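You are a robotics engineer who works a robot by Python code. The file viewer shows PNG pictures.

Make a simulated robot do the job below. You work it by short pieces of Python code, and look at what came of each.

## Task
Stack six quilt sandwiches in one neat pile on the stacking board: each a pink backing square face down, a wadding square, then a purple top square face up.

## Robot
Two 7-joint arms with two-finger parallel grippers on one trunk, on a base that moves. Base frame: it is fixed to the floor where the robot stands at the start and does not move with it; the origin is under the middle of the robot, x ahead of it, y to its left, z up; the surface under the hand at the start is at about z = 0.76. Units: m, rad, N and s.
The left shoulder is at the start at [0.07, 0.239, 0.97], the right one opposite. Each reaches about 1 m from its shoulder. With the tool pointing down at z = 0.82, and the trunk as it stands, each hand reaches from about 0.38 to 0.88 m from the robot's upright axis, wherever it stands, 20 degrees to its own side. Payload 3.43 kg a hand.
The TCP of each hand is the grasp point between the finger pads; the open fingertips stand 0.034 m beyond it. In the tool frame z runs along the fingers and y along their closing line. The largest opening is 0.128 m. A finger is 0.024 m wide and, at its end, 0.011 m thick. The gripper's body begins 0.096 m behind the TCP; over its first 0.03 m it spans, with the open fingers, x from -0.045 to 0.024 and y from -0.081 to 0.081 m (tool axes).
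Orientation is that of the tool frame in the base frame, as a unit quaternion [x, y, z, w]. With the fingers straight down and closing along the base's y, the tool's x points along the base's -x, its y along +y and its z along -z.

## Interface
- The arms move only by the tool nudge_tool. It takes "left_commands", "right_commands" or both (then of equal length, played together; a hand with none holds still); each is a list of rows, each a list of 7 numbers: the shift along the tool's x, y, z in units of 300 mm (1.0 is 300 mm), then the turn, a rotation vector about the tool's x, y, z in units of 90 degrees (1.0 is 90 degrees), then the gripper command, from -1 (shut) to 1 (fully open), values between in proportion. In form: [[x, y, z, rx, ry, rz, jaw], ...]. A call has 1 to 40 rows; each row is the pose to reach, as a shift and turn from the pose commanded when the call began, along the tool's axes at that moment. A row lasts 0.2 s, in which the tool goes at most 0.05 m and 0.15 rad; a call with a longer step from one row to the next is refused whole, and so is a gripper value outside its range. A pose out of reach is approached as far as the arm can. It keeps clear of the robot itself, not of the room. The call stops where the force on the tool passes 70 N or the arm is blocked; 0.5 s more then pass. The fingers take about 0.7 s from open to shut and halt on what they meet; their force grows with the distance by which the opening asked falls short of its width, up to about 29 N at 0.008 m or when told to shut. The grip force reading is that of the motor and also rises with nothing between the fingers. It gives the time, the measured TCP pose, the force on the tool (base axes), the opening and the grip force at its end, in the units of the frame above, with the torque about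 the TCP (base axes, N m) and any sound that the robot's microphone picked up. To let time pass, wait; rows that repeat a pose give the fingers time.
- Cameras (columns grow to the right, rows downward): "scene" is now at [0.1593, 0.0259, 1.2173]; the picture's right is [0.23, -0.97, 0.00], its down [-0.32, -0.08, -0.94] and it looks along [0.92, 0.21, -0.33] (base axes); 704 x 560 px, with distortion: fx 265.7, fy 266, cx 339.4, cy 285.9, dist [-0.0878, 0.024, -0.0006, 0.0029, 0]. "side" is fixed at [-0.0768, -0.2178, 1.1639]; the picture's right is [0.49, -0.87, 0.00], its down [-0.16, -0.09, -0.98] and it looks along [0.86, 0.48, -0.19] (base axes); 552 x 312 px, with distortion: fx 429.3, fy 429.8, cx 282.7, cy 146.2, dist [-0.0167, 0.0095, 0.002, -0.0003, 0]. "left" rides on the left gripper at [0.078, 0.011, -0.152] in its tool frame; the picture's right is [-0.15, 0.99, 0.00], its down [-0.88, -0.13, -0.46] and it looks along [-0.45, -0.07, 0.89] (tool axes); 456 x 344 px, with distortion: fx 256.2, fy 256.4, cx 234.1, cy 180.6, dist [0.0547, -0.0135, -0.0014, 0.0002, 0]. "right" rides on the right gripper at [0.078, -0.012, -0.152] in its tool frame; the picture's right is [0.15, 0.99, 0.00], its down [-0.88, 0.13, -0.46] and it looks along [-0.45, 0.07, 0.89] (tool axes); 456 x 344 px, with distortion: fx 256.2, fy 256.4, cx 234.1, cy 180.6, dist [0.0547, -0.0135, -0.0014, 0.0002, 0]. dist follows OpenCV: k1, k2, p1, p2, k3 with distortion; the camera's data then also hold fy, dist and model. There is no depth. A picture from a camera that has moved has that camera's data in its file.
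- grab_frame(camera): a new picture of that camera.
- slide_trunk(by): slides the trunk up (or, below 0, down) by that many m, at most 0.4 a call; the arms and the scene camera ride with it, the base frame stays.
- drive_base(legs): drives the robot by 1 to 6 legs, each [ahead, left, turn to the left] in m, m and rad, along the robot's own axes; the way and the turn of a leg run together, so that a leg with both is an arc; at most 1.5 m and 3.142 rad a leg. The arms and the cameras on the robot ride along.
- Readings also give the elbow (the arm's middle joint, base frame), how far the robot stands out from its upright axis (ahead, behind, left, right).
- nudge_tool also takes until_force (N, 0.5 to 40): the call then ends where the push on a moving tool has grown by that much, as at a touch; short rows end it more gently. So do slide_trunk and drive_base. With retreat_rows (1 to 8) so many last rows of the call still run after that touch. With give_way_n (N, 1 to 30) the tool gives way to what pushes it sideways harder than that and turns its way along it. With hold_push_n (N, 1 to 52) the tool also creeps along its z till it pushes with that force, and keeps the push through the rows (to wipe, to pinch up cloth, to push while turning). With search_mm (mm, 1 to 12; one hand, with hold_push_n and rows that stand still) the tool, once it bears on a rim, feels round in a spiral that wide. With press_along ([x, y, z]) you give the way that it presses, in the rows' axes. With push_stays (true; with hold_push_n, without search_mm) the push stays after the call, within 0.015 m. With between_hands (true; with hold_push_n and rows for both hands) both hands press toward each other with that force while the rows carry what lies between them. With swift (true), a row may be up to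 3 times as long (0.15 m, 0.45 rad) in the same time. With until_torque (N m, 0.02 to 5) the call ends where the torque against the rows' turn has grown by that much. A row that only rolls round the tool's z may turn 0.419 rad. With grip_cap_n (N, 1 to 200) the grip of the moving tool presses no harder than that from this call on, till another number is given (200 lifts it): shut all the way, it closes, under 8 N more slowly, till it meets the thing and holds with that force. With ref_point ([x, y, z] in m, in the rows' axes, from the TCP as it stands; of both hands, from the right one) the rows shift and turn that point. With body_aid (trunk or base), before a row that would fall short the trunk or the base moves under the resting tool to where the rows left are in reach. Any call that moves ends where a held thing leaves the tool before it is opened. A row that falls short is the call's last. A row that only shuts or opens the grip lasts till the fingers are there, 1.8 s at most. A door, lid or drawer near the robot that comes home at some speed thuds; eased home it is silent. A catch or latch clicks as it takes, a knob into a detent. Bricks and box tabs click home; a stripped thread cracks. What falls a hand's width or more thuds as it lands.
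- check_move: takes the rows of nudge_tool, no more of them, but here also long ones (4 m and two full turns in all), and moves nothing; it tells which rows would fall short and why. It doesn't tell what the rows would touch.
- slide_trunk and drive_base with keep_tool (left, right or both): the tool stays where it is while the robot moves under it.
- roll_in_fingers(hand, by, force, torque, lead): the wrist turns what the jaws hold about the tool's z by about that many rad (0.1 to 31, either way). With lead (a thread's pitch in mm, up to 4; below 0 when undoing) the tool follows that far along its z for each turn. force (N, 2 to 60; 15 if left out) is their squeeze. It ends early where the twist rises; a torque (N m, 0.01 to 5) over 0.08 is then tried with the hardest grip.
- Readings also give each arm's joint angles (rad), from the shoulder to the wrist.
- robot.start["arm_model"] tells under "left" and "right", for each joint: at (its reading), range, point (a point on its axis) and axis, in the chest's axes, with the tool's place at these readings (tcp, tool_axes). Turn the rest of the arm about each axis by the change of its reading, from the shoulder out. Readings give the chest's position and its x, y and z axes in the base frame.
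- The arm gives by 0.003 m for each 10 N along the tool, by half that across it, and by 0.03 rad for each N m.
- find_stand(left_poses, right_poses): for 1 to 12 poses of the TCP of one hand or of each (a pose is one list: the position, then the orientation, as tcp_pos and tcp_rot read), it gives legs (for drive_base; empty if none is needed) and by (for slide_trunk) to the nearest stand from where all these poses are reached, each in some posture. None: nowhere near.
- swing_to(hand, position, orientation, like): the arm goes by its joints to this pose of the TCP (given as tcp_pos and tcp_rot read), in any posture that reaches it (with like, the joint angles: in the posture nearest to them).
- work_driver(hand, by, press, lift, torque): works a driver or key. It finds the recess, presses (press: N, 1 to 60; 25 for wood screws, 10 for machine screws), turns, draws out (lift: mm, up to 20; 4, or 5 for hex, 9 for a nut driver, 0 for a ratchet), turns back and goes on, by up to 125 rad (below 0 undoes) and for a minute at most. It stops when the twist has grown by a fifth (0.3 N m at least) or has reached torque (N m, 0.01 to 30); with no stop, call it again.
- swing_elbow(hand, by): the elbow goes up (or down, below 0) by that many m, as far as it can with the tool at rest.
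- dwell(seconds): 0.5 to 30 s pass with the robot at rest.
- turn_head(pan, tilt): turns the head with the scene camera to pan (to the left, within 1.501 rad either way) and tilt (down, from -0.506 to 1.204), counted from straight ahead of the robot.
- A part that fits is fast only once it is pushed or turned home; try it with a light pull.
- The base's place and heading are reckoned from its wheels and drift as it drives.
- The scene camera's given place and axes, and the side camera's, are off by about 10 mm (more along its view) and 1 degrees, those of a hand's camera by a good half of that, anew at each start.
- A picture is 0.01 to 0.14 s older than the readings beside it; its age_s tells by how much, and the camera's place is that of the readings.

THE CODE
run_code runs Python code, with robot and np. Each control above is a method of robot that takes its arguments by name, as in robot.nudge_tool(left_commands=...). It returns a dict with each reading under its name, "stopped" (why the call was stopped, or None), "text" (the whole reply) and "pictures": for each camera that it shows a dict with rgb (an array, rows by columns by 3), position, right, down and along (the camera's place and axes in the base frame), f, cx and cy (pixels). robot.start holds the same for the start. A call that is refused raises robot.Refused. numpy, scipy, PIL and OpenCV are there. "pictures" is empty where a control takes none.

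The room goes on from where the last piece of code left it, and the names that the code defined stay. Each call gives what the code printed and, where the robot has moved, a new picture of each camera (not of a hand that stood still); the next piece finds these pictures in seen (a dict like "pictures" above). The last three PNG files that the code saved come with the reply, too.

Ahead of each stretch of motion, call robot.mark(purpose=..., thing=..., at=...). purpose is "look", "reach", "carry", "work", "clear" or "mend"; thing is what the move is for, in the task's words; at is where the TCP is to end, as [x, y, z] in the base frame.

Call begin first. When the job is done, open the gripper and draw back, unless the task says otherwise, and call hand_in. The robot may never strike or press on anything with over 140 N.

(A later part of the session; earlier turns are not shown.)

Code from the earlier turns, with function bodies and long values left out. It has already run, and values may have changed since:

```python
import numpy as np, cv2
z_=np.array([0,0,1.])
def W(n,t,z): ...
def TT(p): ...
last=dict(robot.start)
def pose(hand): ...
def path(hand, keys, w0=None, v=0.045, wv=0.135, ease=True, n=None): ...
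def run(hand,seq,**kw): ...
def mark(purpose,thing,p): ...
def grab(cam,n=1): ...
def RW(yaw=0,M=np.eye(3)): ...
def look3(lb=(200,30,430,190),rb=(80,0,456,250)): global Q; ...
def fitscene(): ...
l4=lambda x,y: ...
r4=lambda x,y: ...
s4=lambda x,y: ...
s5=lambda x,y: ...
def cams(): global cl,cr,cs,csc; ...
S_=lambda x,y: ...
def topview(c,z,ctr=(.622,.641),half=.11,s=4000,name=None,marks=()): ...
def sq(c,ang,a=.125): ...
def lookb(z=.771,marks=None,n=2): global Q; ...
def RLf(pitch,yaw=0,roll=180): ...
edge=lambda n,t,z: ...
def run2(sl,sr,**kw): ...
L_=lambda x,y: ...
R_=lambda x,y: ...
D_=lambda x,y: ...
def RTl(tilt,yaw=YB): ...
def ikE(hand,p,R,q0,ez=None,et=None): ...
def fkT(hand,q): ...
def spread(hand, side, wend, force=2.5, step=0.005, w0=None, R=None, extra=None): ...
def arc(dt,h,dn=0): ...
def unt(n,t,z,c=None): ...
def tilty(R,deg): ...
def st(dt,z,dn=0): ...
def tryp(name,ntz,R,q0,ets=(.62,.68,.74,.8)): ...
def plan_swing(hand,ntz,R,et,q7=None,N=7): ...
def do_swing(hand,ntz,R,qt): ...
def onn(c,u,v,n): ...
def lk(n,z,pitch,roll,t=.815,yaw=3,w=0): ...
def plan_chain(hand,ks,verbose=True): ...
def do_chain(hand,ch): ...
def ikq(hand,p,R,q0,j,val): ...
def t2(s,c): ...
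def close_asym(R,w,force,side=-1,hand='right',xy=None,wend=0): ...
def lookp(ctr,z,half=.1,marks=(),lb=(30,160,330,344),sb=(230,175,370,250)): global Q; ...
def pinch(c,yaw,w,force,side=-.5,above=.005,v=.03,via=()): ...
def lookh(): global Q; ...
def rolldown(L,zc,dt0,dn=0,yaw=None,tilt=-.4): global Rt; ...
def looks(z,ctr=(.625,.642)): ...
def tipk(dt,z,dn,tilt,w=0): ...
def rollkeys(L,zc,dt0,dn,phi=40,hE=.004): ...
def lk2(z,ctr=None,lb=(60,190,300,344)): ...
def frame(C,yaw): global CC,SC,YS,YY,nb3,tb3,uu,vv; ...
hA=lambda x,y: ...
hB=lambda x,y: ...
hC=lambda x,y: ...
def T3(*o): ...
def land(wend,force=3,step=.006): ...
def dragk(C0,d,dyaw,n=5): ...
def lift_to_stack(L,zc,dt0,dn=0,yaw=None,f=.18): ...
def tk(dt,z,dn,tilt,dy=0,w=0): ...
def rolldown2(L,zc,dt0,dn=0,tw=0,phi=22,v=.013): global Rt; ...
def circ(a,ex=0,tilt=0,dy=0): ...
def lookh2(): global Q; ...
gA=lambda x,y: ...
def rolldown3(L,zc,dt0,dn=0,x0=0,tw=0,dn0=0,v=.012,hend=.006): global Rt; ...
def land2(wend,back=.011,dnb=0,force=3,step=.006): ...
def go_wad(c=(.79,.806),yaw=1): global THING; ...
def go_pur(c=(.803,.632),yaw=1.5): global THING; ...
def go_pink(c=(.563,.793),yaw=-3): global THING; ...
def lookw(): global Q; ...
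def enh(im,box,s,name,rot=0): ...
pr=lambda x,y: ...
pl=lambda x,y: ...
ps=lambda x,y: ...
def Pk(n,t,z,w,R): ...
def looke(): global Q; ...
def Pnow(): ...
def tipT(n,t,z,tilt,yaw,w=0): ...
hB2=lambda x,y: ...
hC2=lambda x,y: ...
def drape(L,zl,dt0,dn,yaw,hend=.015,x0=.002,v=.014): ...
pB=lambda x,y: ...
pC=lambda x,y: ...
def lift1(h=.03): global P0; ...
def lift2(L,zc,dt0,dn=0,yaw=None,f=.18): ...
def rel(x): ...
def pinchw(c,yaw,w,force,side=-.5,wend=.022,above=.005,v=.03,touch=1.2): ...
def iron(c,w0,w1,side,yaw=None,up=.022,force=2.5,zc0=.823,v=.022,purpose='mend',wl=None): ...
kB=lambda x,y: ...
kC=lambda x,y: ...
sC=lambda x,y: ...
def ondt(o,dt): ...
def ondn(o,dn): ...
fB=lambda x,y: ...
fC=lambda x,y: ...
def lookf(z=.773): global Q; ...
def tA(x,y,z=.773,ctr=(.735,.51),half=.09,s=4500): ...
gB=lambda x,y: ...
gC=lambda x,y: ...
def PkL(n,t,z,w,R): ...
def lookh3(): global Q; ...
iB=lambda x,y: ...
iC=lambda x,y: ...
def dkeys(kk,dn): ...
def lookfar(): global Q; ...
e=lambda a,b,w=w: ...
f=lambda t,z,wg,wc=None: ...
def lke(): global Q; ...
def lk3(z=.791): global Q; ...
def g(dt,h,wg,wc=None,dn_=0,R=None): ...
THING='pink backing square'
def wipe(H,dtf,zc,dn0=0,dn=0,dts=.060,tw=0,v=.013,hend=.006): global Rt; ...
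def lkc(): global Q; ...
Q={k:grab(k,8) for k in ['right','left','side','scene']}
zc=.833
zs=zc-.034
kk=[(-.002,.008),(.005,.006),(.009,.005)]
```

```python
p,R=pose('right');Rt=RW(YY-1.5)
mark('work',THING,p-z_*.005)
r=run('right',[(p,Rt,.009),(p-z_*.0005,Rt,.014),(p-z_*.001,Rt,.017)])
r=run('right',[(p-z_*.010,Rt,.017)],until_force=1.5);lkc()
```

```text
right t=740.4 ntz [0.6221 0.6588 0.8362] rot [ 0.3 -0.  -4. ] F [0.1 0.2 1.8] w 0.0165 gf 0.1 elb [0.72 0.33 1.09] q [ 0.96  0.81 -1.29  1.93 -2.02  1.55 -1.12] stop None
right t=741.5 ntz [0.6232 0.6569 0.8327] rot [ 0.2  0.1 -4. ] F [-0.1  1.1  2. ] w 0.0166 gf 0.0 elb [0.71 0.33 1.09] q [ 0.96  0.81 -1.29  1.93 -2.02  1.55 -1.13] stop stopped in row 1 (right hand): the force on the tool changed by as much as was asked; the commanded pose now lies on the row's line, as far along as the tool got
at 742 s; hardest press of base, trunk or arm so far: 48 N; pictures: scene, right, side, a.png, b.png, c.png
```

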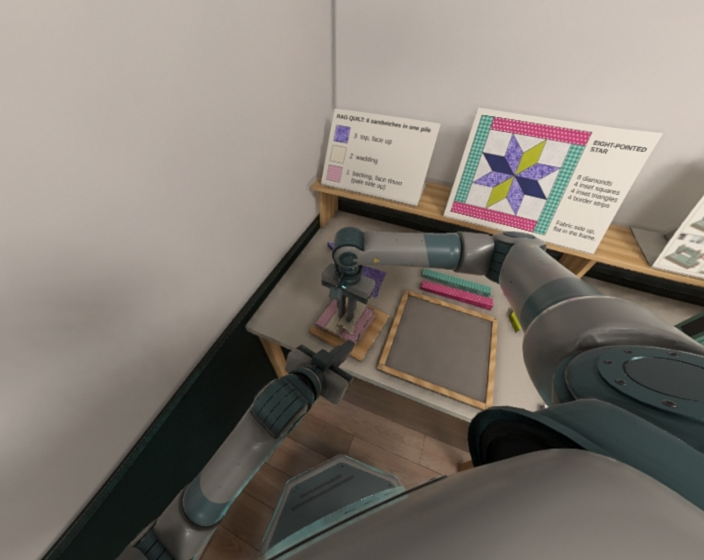

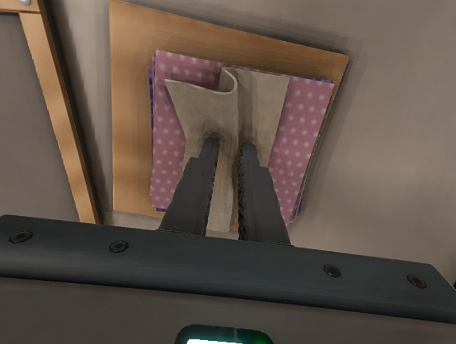

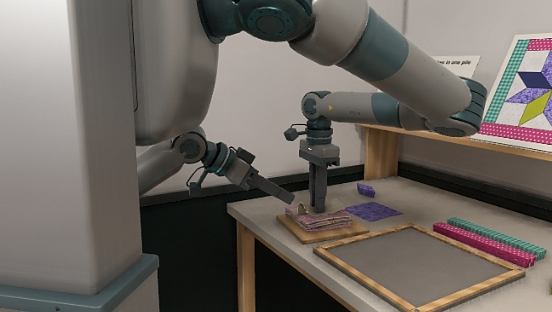

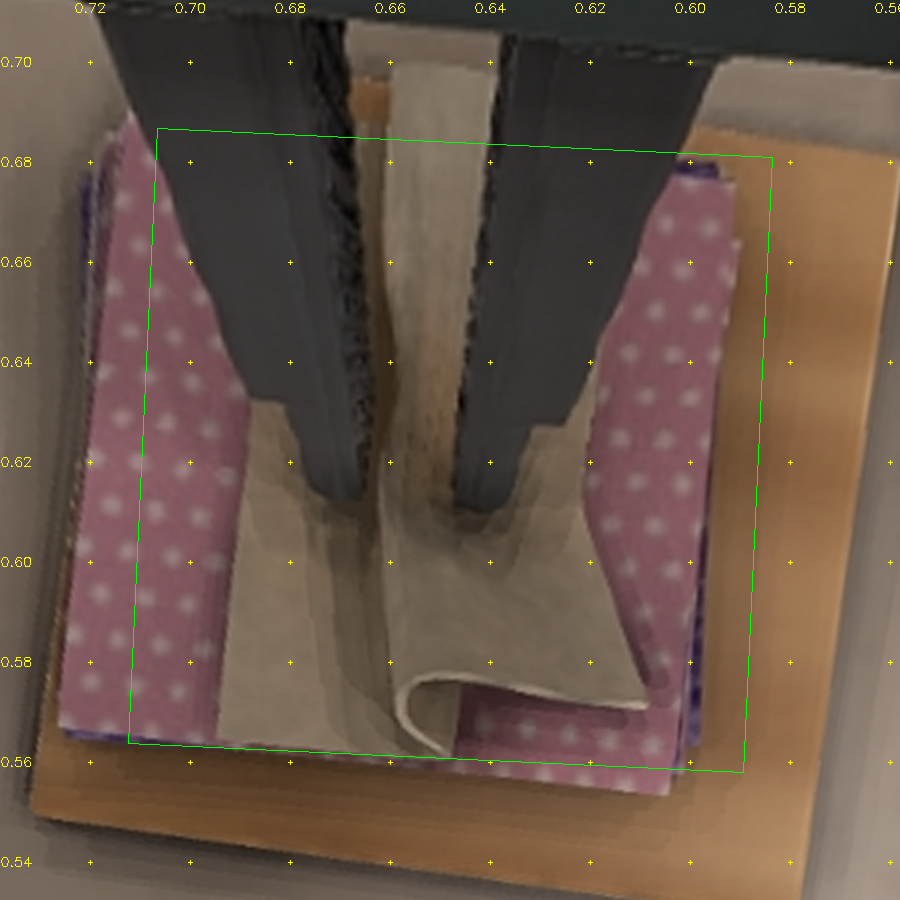

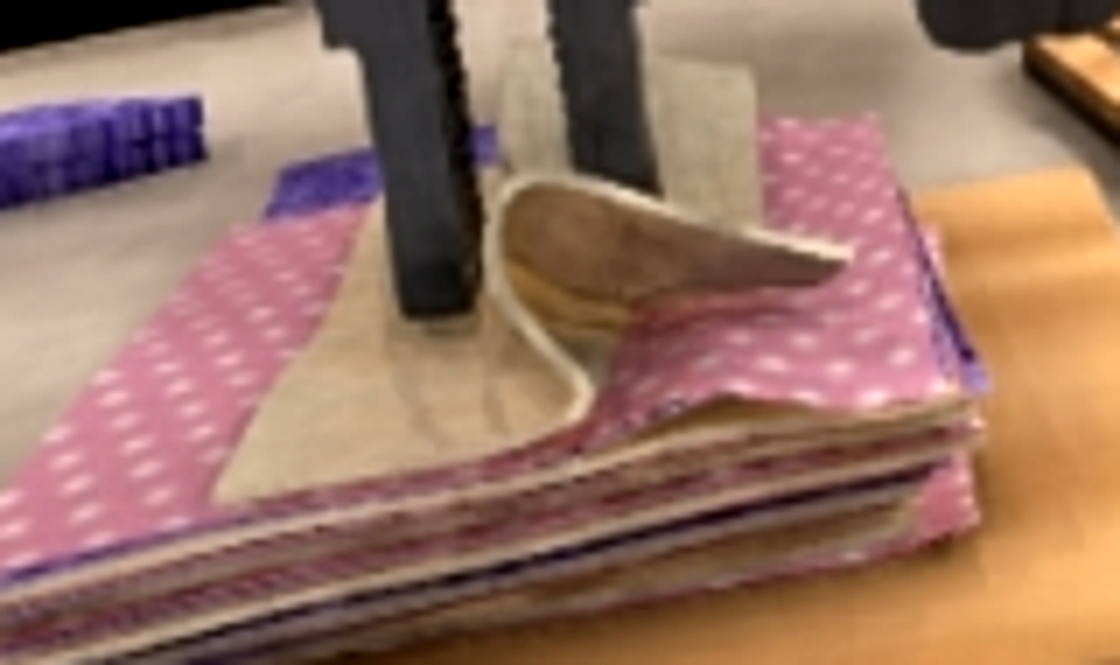

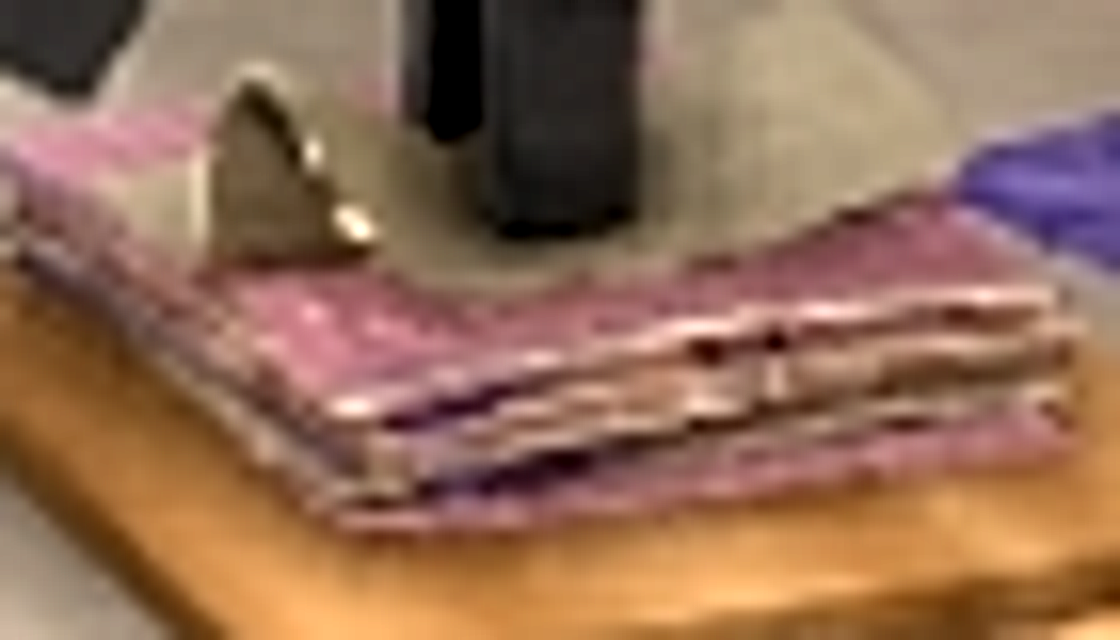

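```python
Rt=tilty(RW(YY-1.8),-.6)
r=spread('right',0,.052,force=2.8,step=.006,R=Rt);lkc()
```

```text
right t=743.5 ntz [0.6218 0.6578 0.8329] rot [-0.4 -0.1 -4.5] F [ 1.  -0.1  1.7] w 0.0517 gf 0.0 elb [0.71 0.33 1.09] q [ 0.96  0.8  -1.29  1.92 -2.02  1.56 -1.12] stop None
at 744 s; hardest press of base, trunk or arm so far: 48 N; pictures: scene, right, side, a.png, b.png, c.png
```

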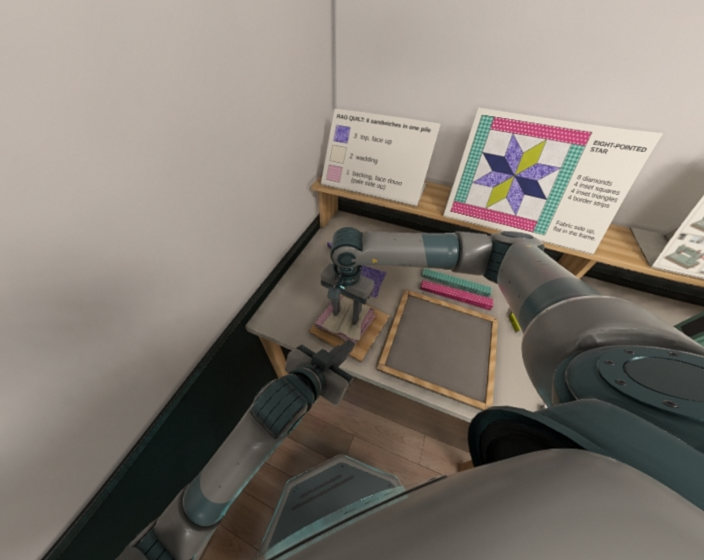

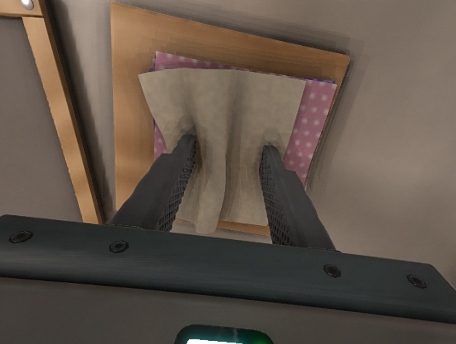

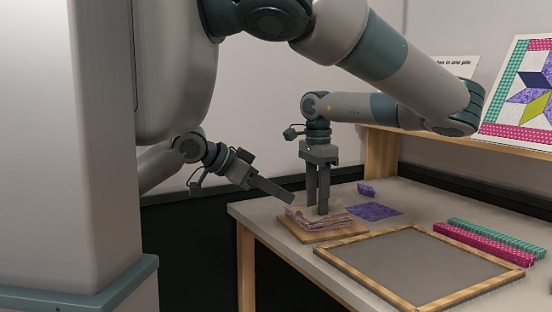

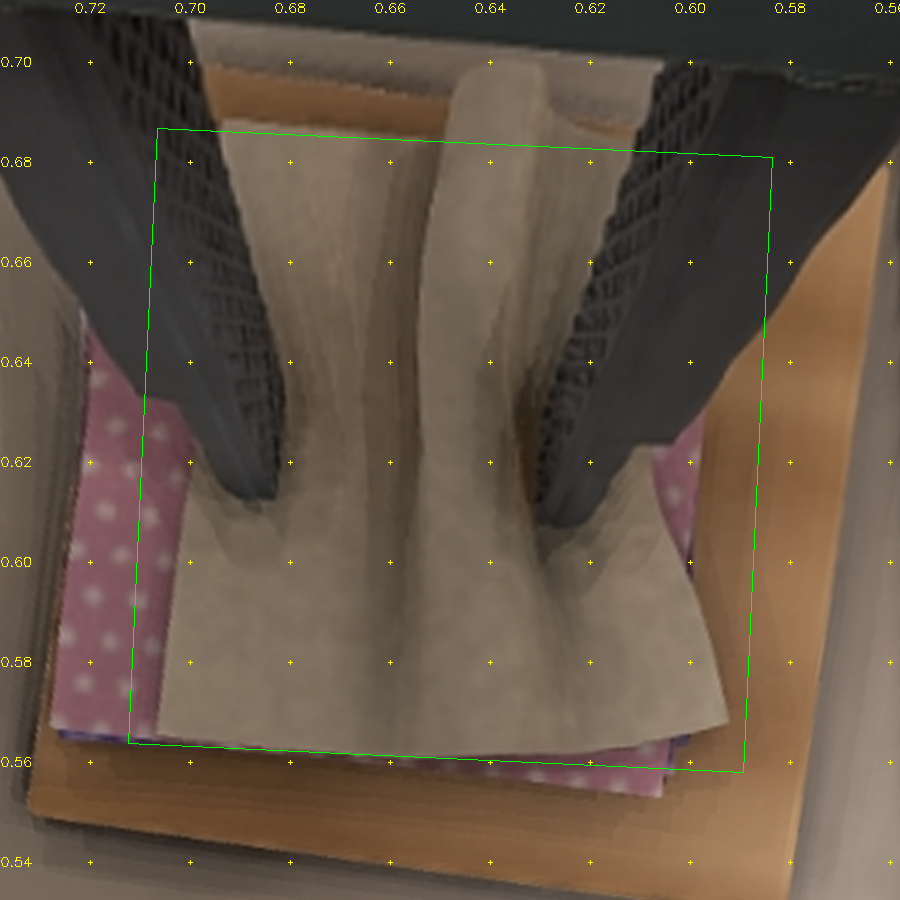

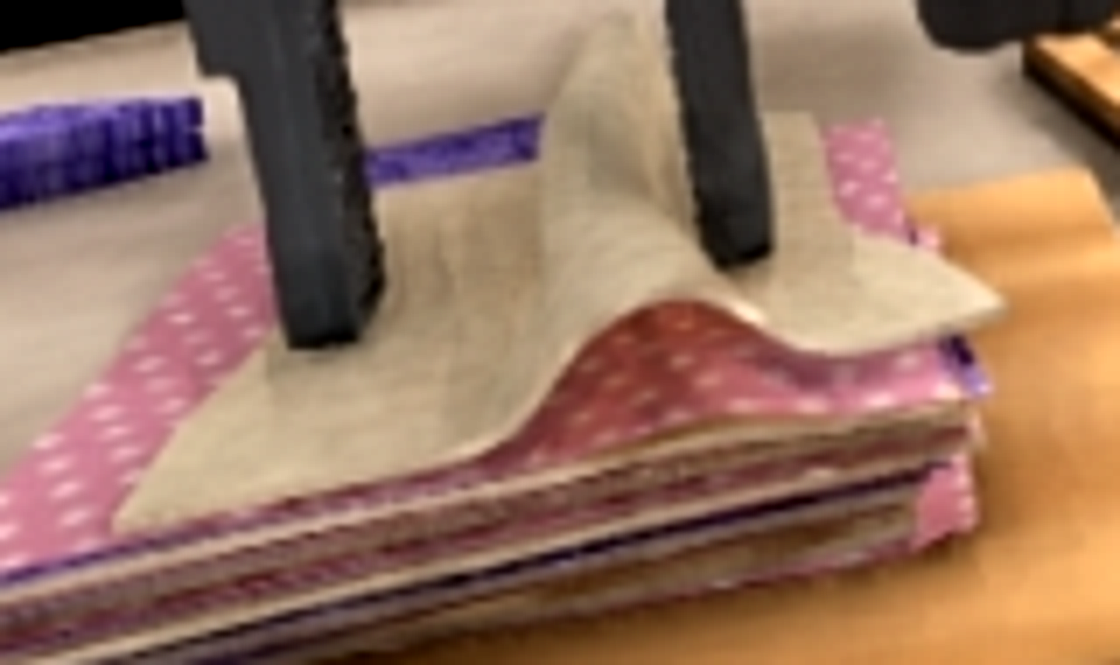

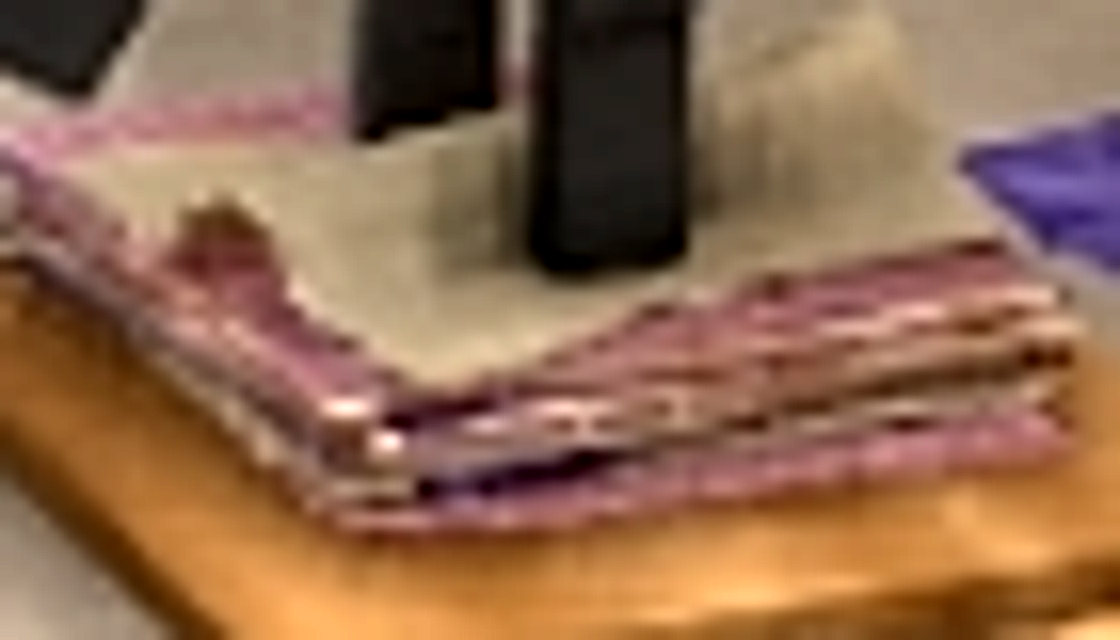

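```python
p,R=pose('right');y=Rt[:,1];w0=last['right_width'];Rt=tilty(RW(YY-1.8),-.3)
ws=np.linspace(w0,.082,7)[1:];sh=list((ws-w0)/2*.55);sh=sh[1:]+sh[-1:]
r=run('right',[(p+y*sh[0]*.4,Rt,w0+.002)]+[(p+y*s,Rt,w) for s,w in zip(sh,ws)],hold_push_n=2.8);lkc()
```

```text
right t=750.0 ntz [0.6235 0.6659 0.8309] rot [-0.6  0.2 -4.6] F [ 0.2 -0.2  2.5] w 0.0821 gf 0.0 elb [0.72 0.34 1.09] q [ 0.97  0.78 -1.29  1.9  -2.01  1.56 -1.13] stop None
at 750 s; hardest press of base, trunk or arm so far: 48 N; pictures: scene, right, side, a.png, b.png, c.png
```

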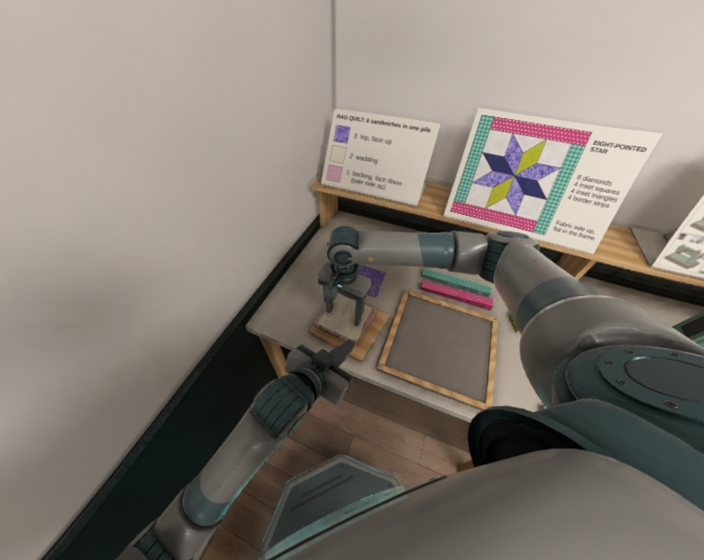

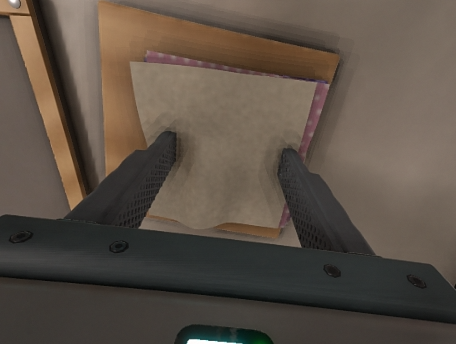

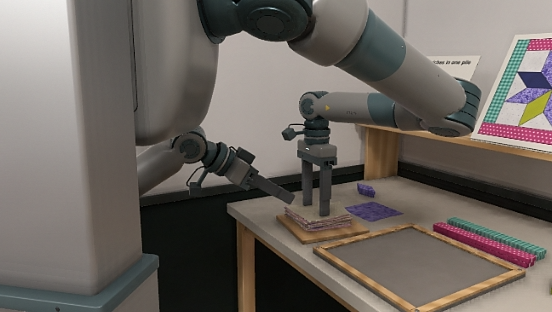

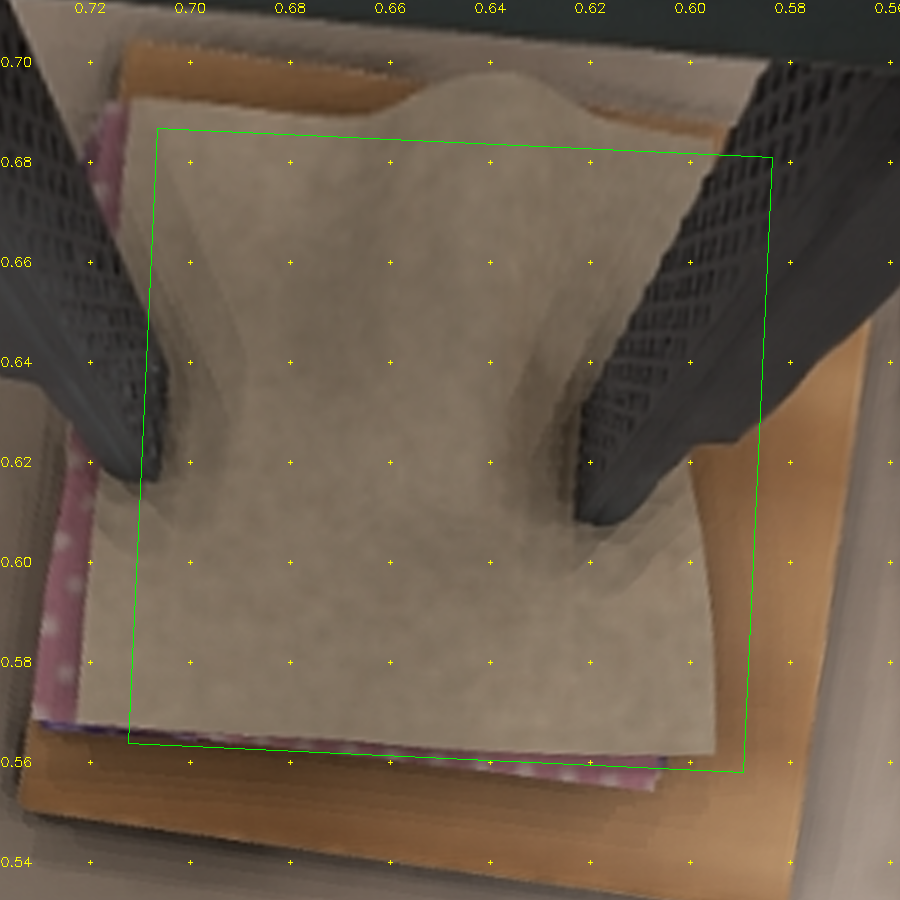

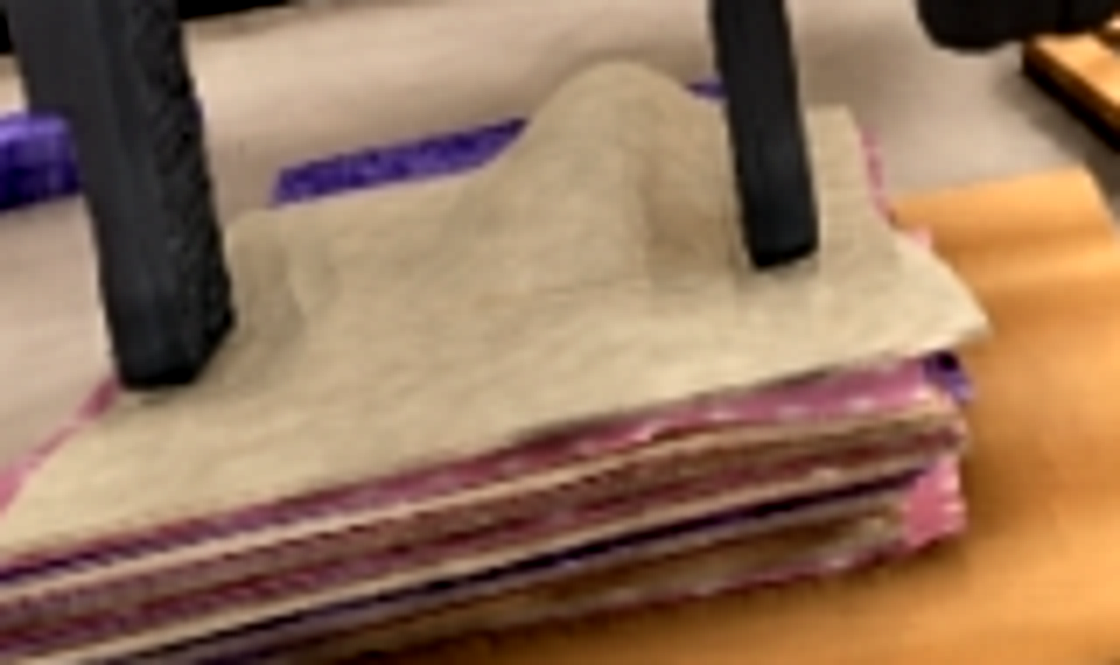

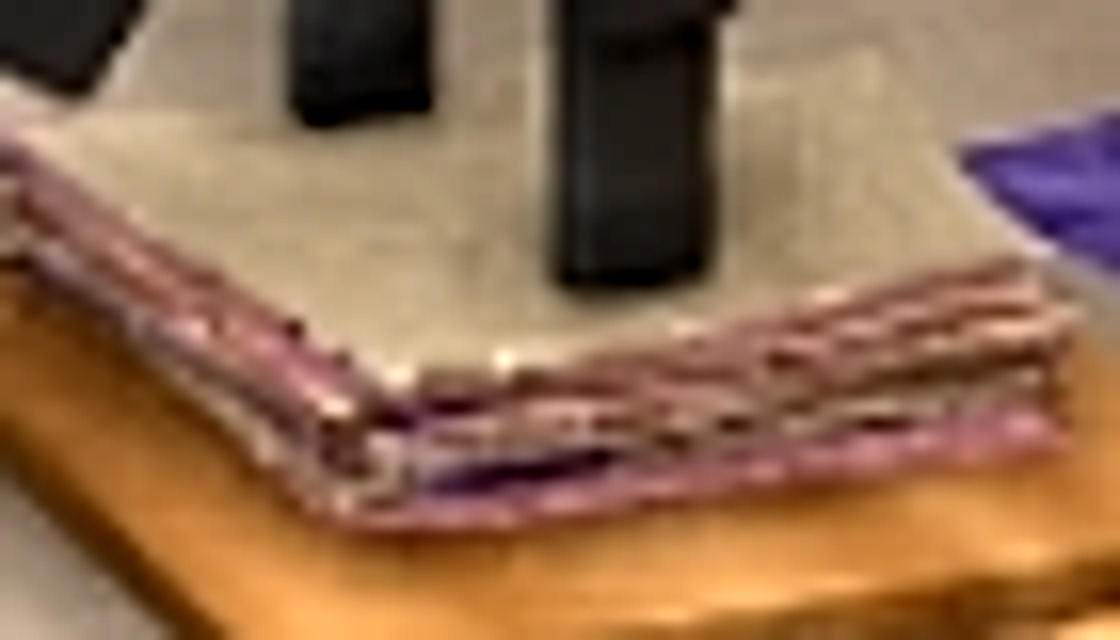

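```python
mark('work','pile of quilt sandwiches',pose('right')[0]+W(0,-.013,0))
r=run('right',dragk((.622,.6625),(0,-.013),0,n=5),hold_push_n=2.5);frame((.622,.6495),-5)
p,R=pose('right');Rs=RW(YY)
mark('work',THING,W(.664,.637,.833))
r=run('right',path('right',[(p+z_*.016,R,.080),(W(.645,.645,.857),Rs,.070),(W(.664,.637,.852),Rs,.062)],v=.022));lkc()
```

```text
right t=751.4 ntz [0.6235 0.6536 0.8321] rot [-0.5  0.1 -4.5] F [0.7 0.4 2.8] w 0.0821 gf 0.0 elb [0.71 0.33 1.09] q [ 0.96  0.81 -1.29  1.93 -2.02  1.56 -1.12] stop None
right t=752.9 ntz [0.6643 0.6368 0.8515] rot [ 0.2  0.3 -4.7] F [0.5 0.2 0. ] w 0.0625 gf 0.1 elb [0.72 0.3  1.11] q [ 0.98  0.89 -1.26  1.91 -1.96  1.54 -1.21] stop None
at 753 s; hardest press of base, trunk or arm so far: 48 N; pictures: scene, right, side, a.png, b.png, c.png
```

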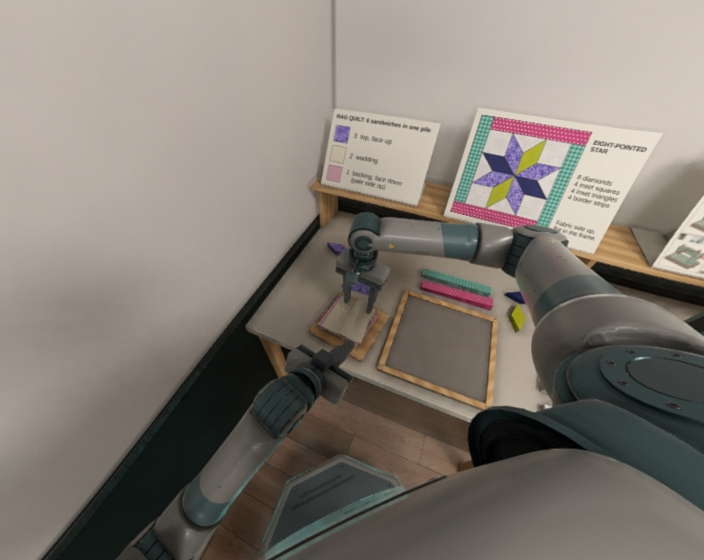

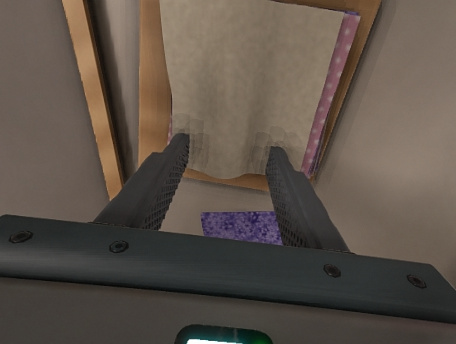

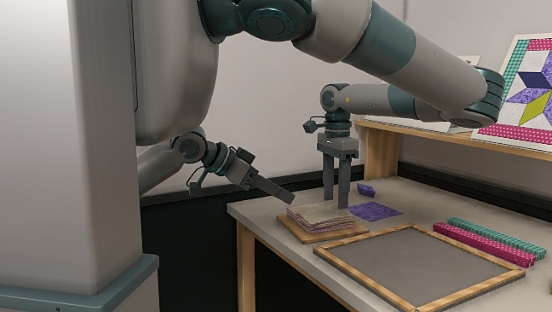

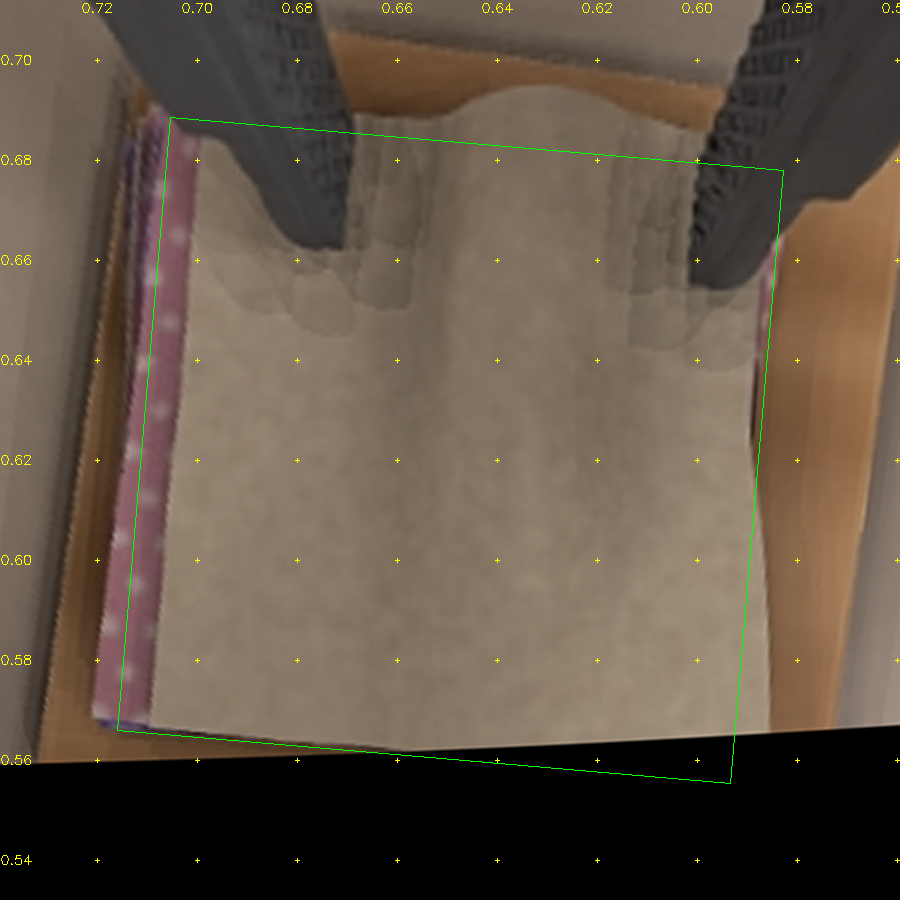

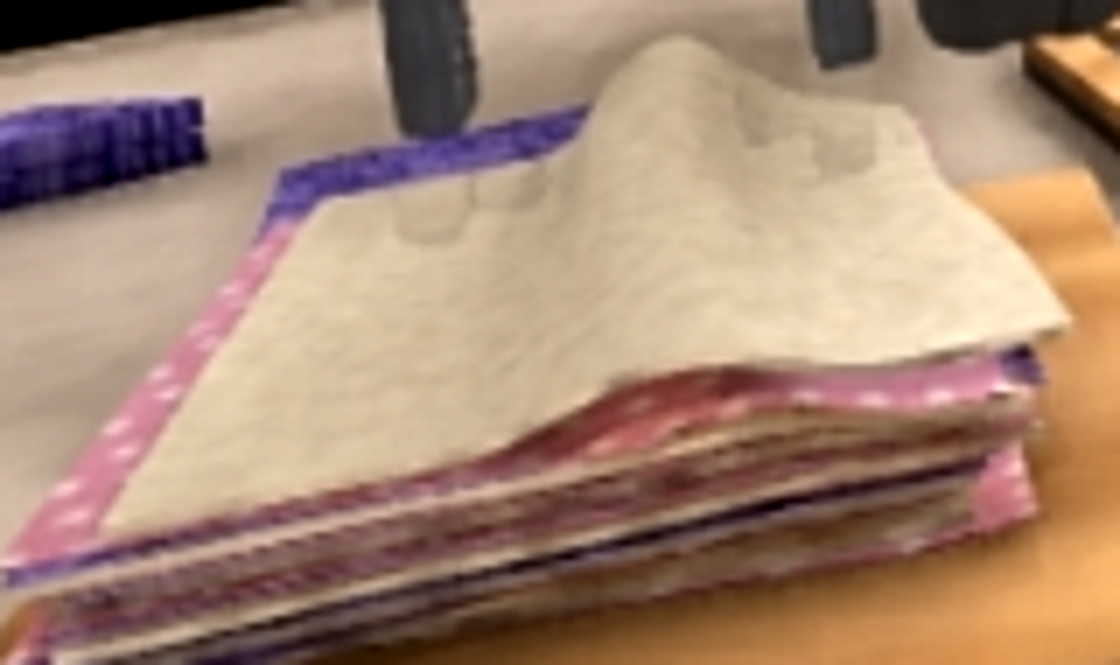

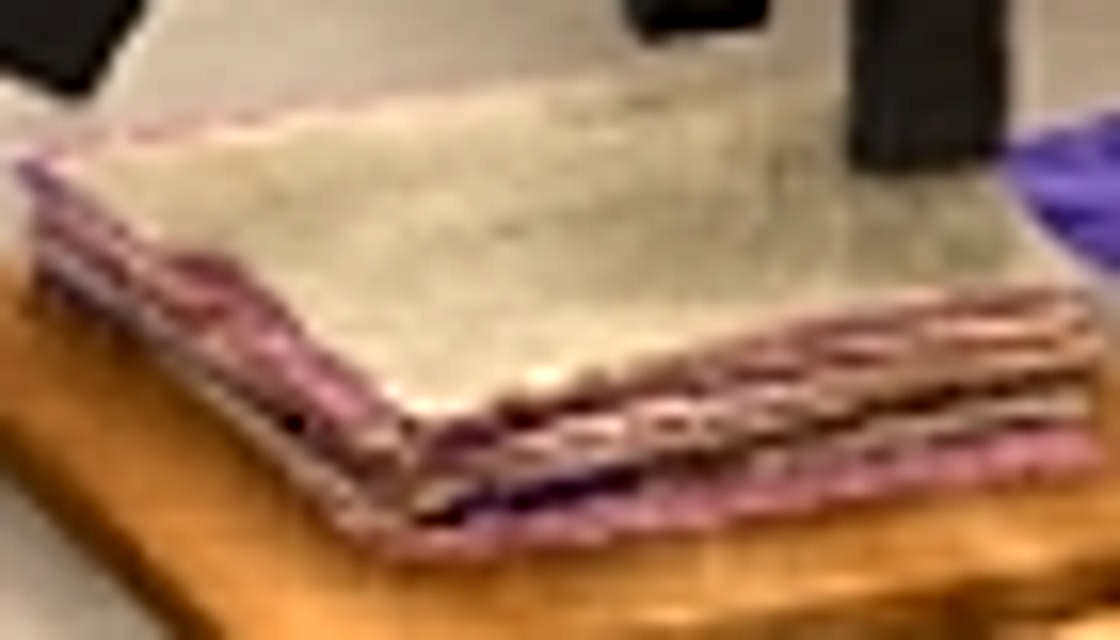

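```python
pe=W(.655,.637,.833)
r=run('right',path('right',[(pe+z_*.007,Rs,.056)],v=.012))
r=run('right',[(pe-z_*.006,Rs,.056)],until_force=1.5)
r=spread('right',1,.076,force=3,step=.005,R=Rs);lkc()
```

```text
right t=754.3 ntz [0.6556 0.6379 0.8375] rot [-0.3 -0.2 -5.3] F [ 0.9 -0.4 -0.2] w 0.0565 gf 0.0 elb [0.72 0.31 1.11] q [ 0.96  0.87 -1.27  1.91 -1.99  1.53 -1.18] stop None
right t=755.6 ntz [0.6551 0.6359 0.8332] rot [ 0.2  0.1 -5.3] F [-0.  -0.4  1.2] w 0.0565 gf 0.2 elb [0.72 0.3  1.1 ] q [ 0.95  0.88 -1.27  1.91 -2.    1.52 -1.19] stop stopped in row 1 (right hand): the force on the tool changed by as much as was asked; the commanded pose now lies on the row's line, as far along as the tool got
right t=757.0 ntz [0.6544 0.645  0.8316] rot [-0.3 -0.3 -4.7] F [ 0.3 -1.1  1.6] w 0.0754 gf 0.0 elb [0.72 0.32 1.1 ] q [ 0.96  0.85 -1.28  1.88 -2.    1.53 -1.2 ] stop None
at 757 s; hardest press of base, trunk or arm so far: 48 N; pictures: scene, right, side, a.png, b.png, c.png
```

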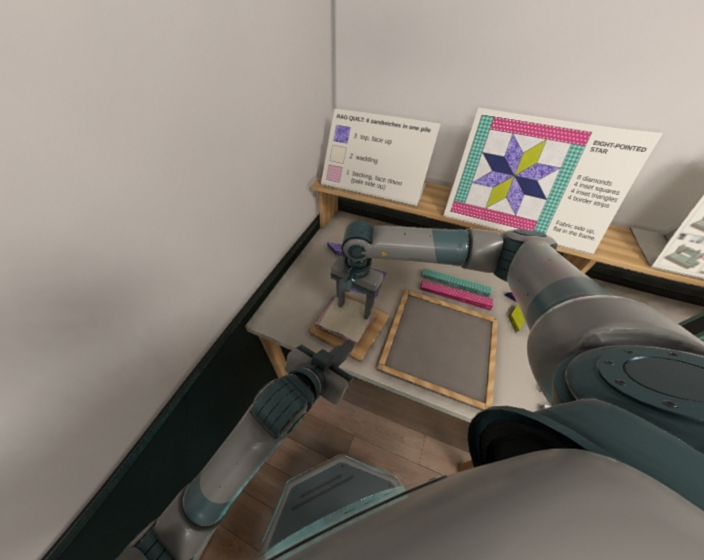

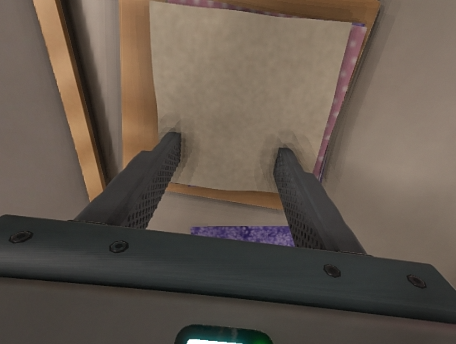

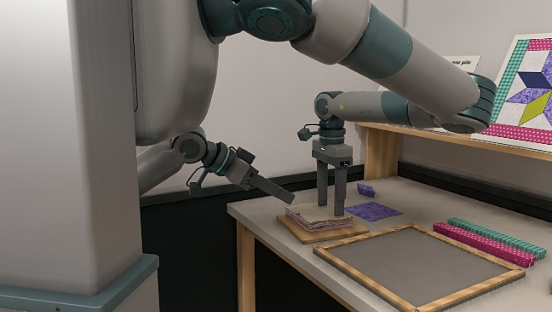

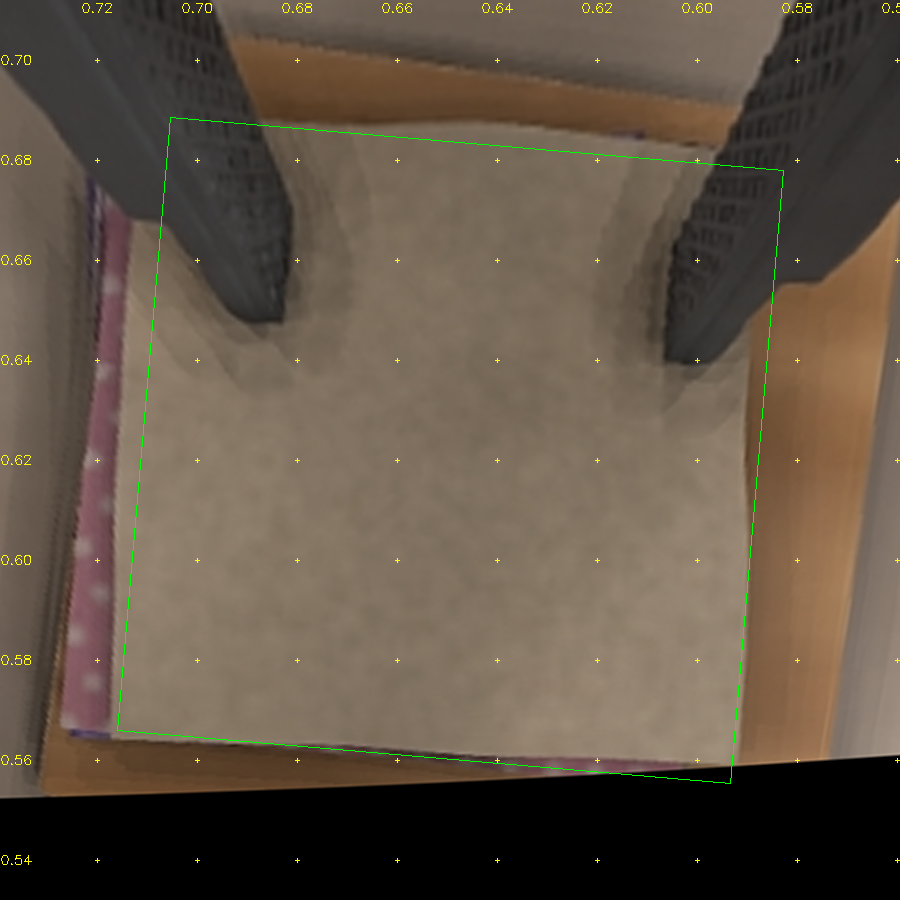

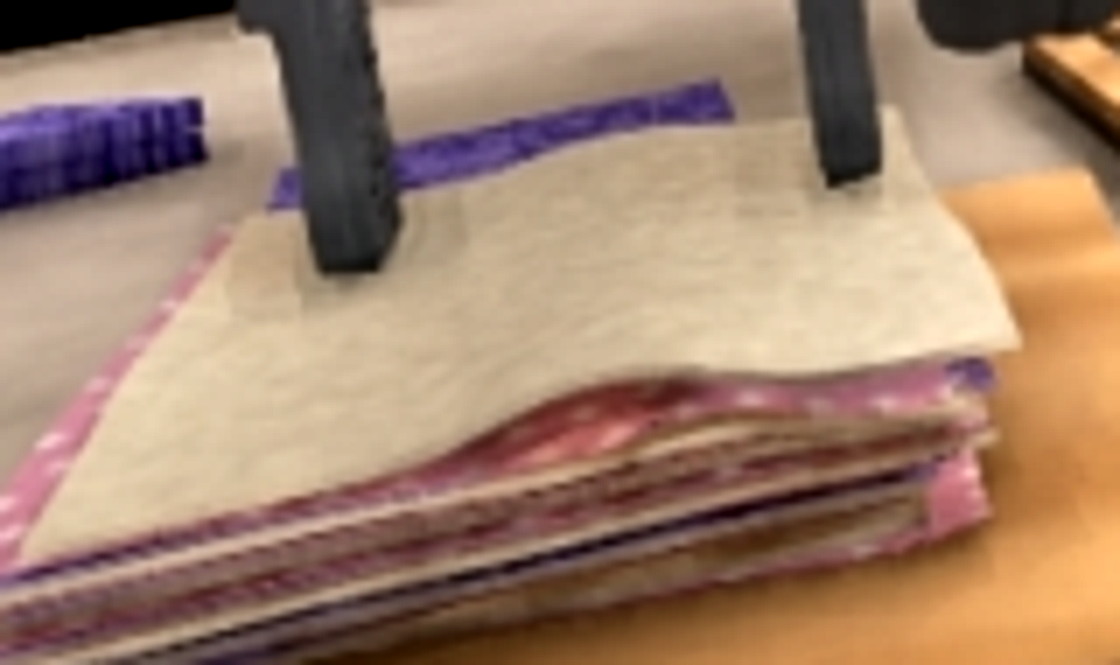

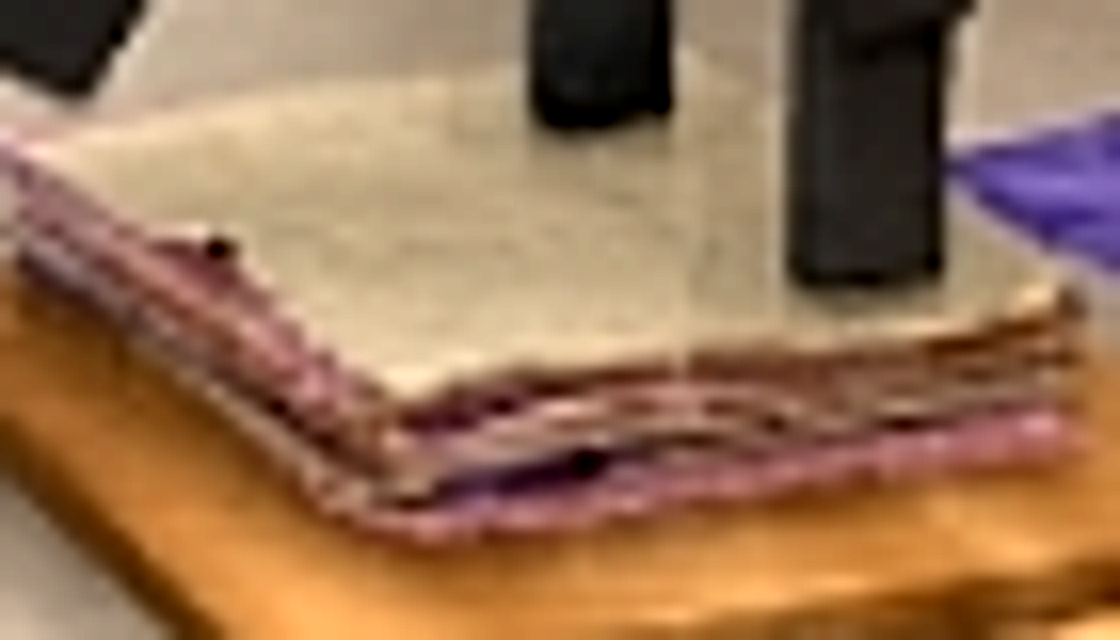

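```python
frame((.623,.656),-4.5)
THING='purple top square';p,R=pose('right');mark('reach',THING,W(.813,.65,.795))
r=run('right',path('right',[(p+z_*.022,R,.074),(W(.73,.648,.866),RW(-2),.05),(W(.813,.65,.842),RW(2),.042)],v=.038))
lookp((.812,.675),.762,lb=(0,170,300,344))
```

```text
right t=759.0 ntz [0.8135 0.6495 0.8409] rot [0.  0.3 1.9] F [ 0.1 -0.8 -1. ] w 0.0421 gf 0.0 elb [0.73 0.32 1.13] q [ 1.06  0.86 -1.24  1.44 -1.89  1.46 -1.76] stop None
at 759 s; hardest press of base, trunk or arm so far: 48 N; pictures: scene, right, side, a.png, b.png, c.png
```

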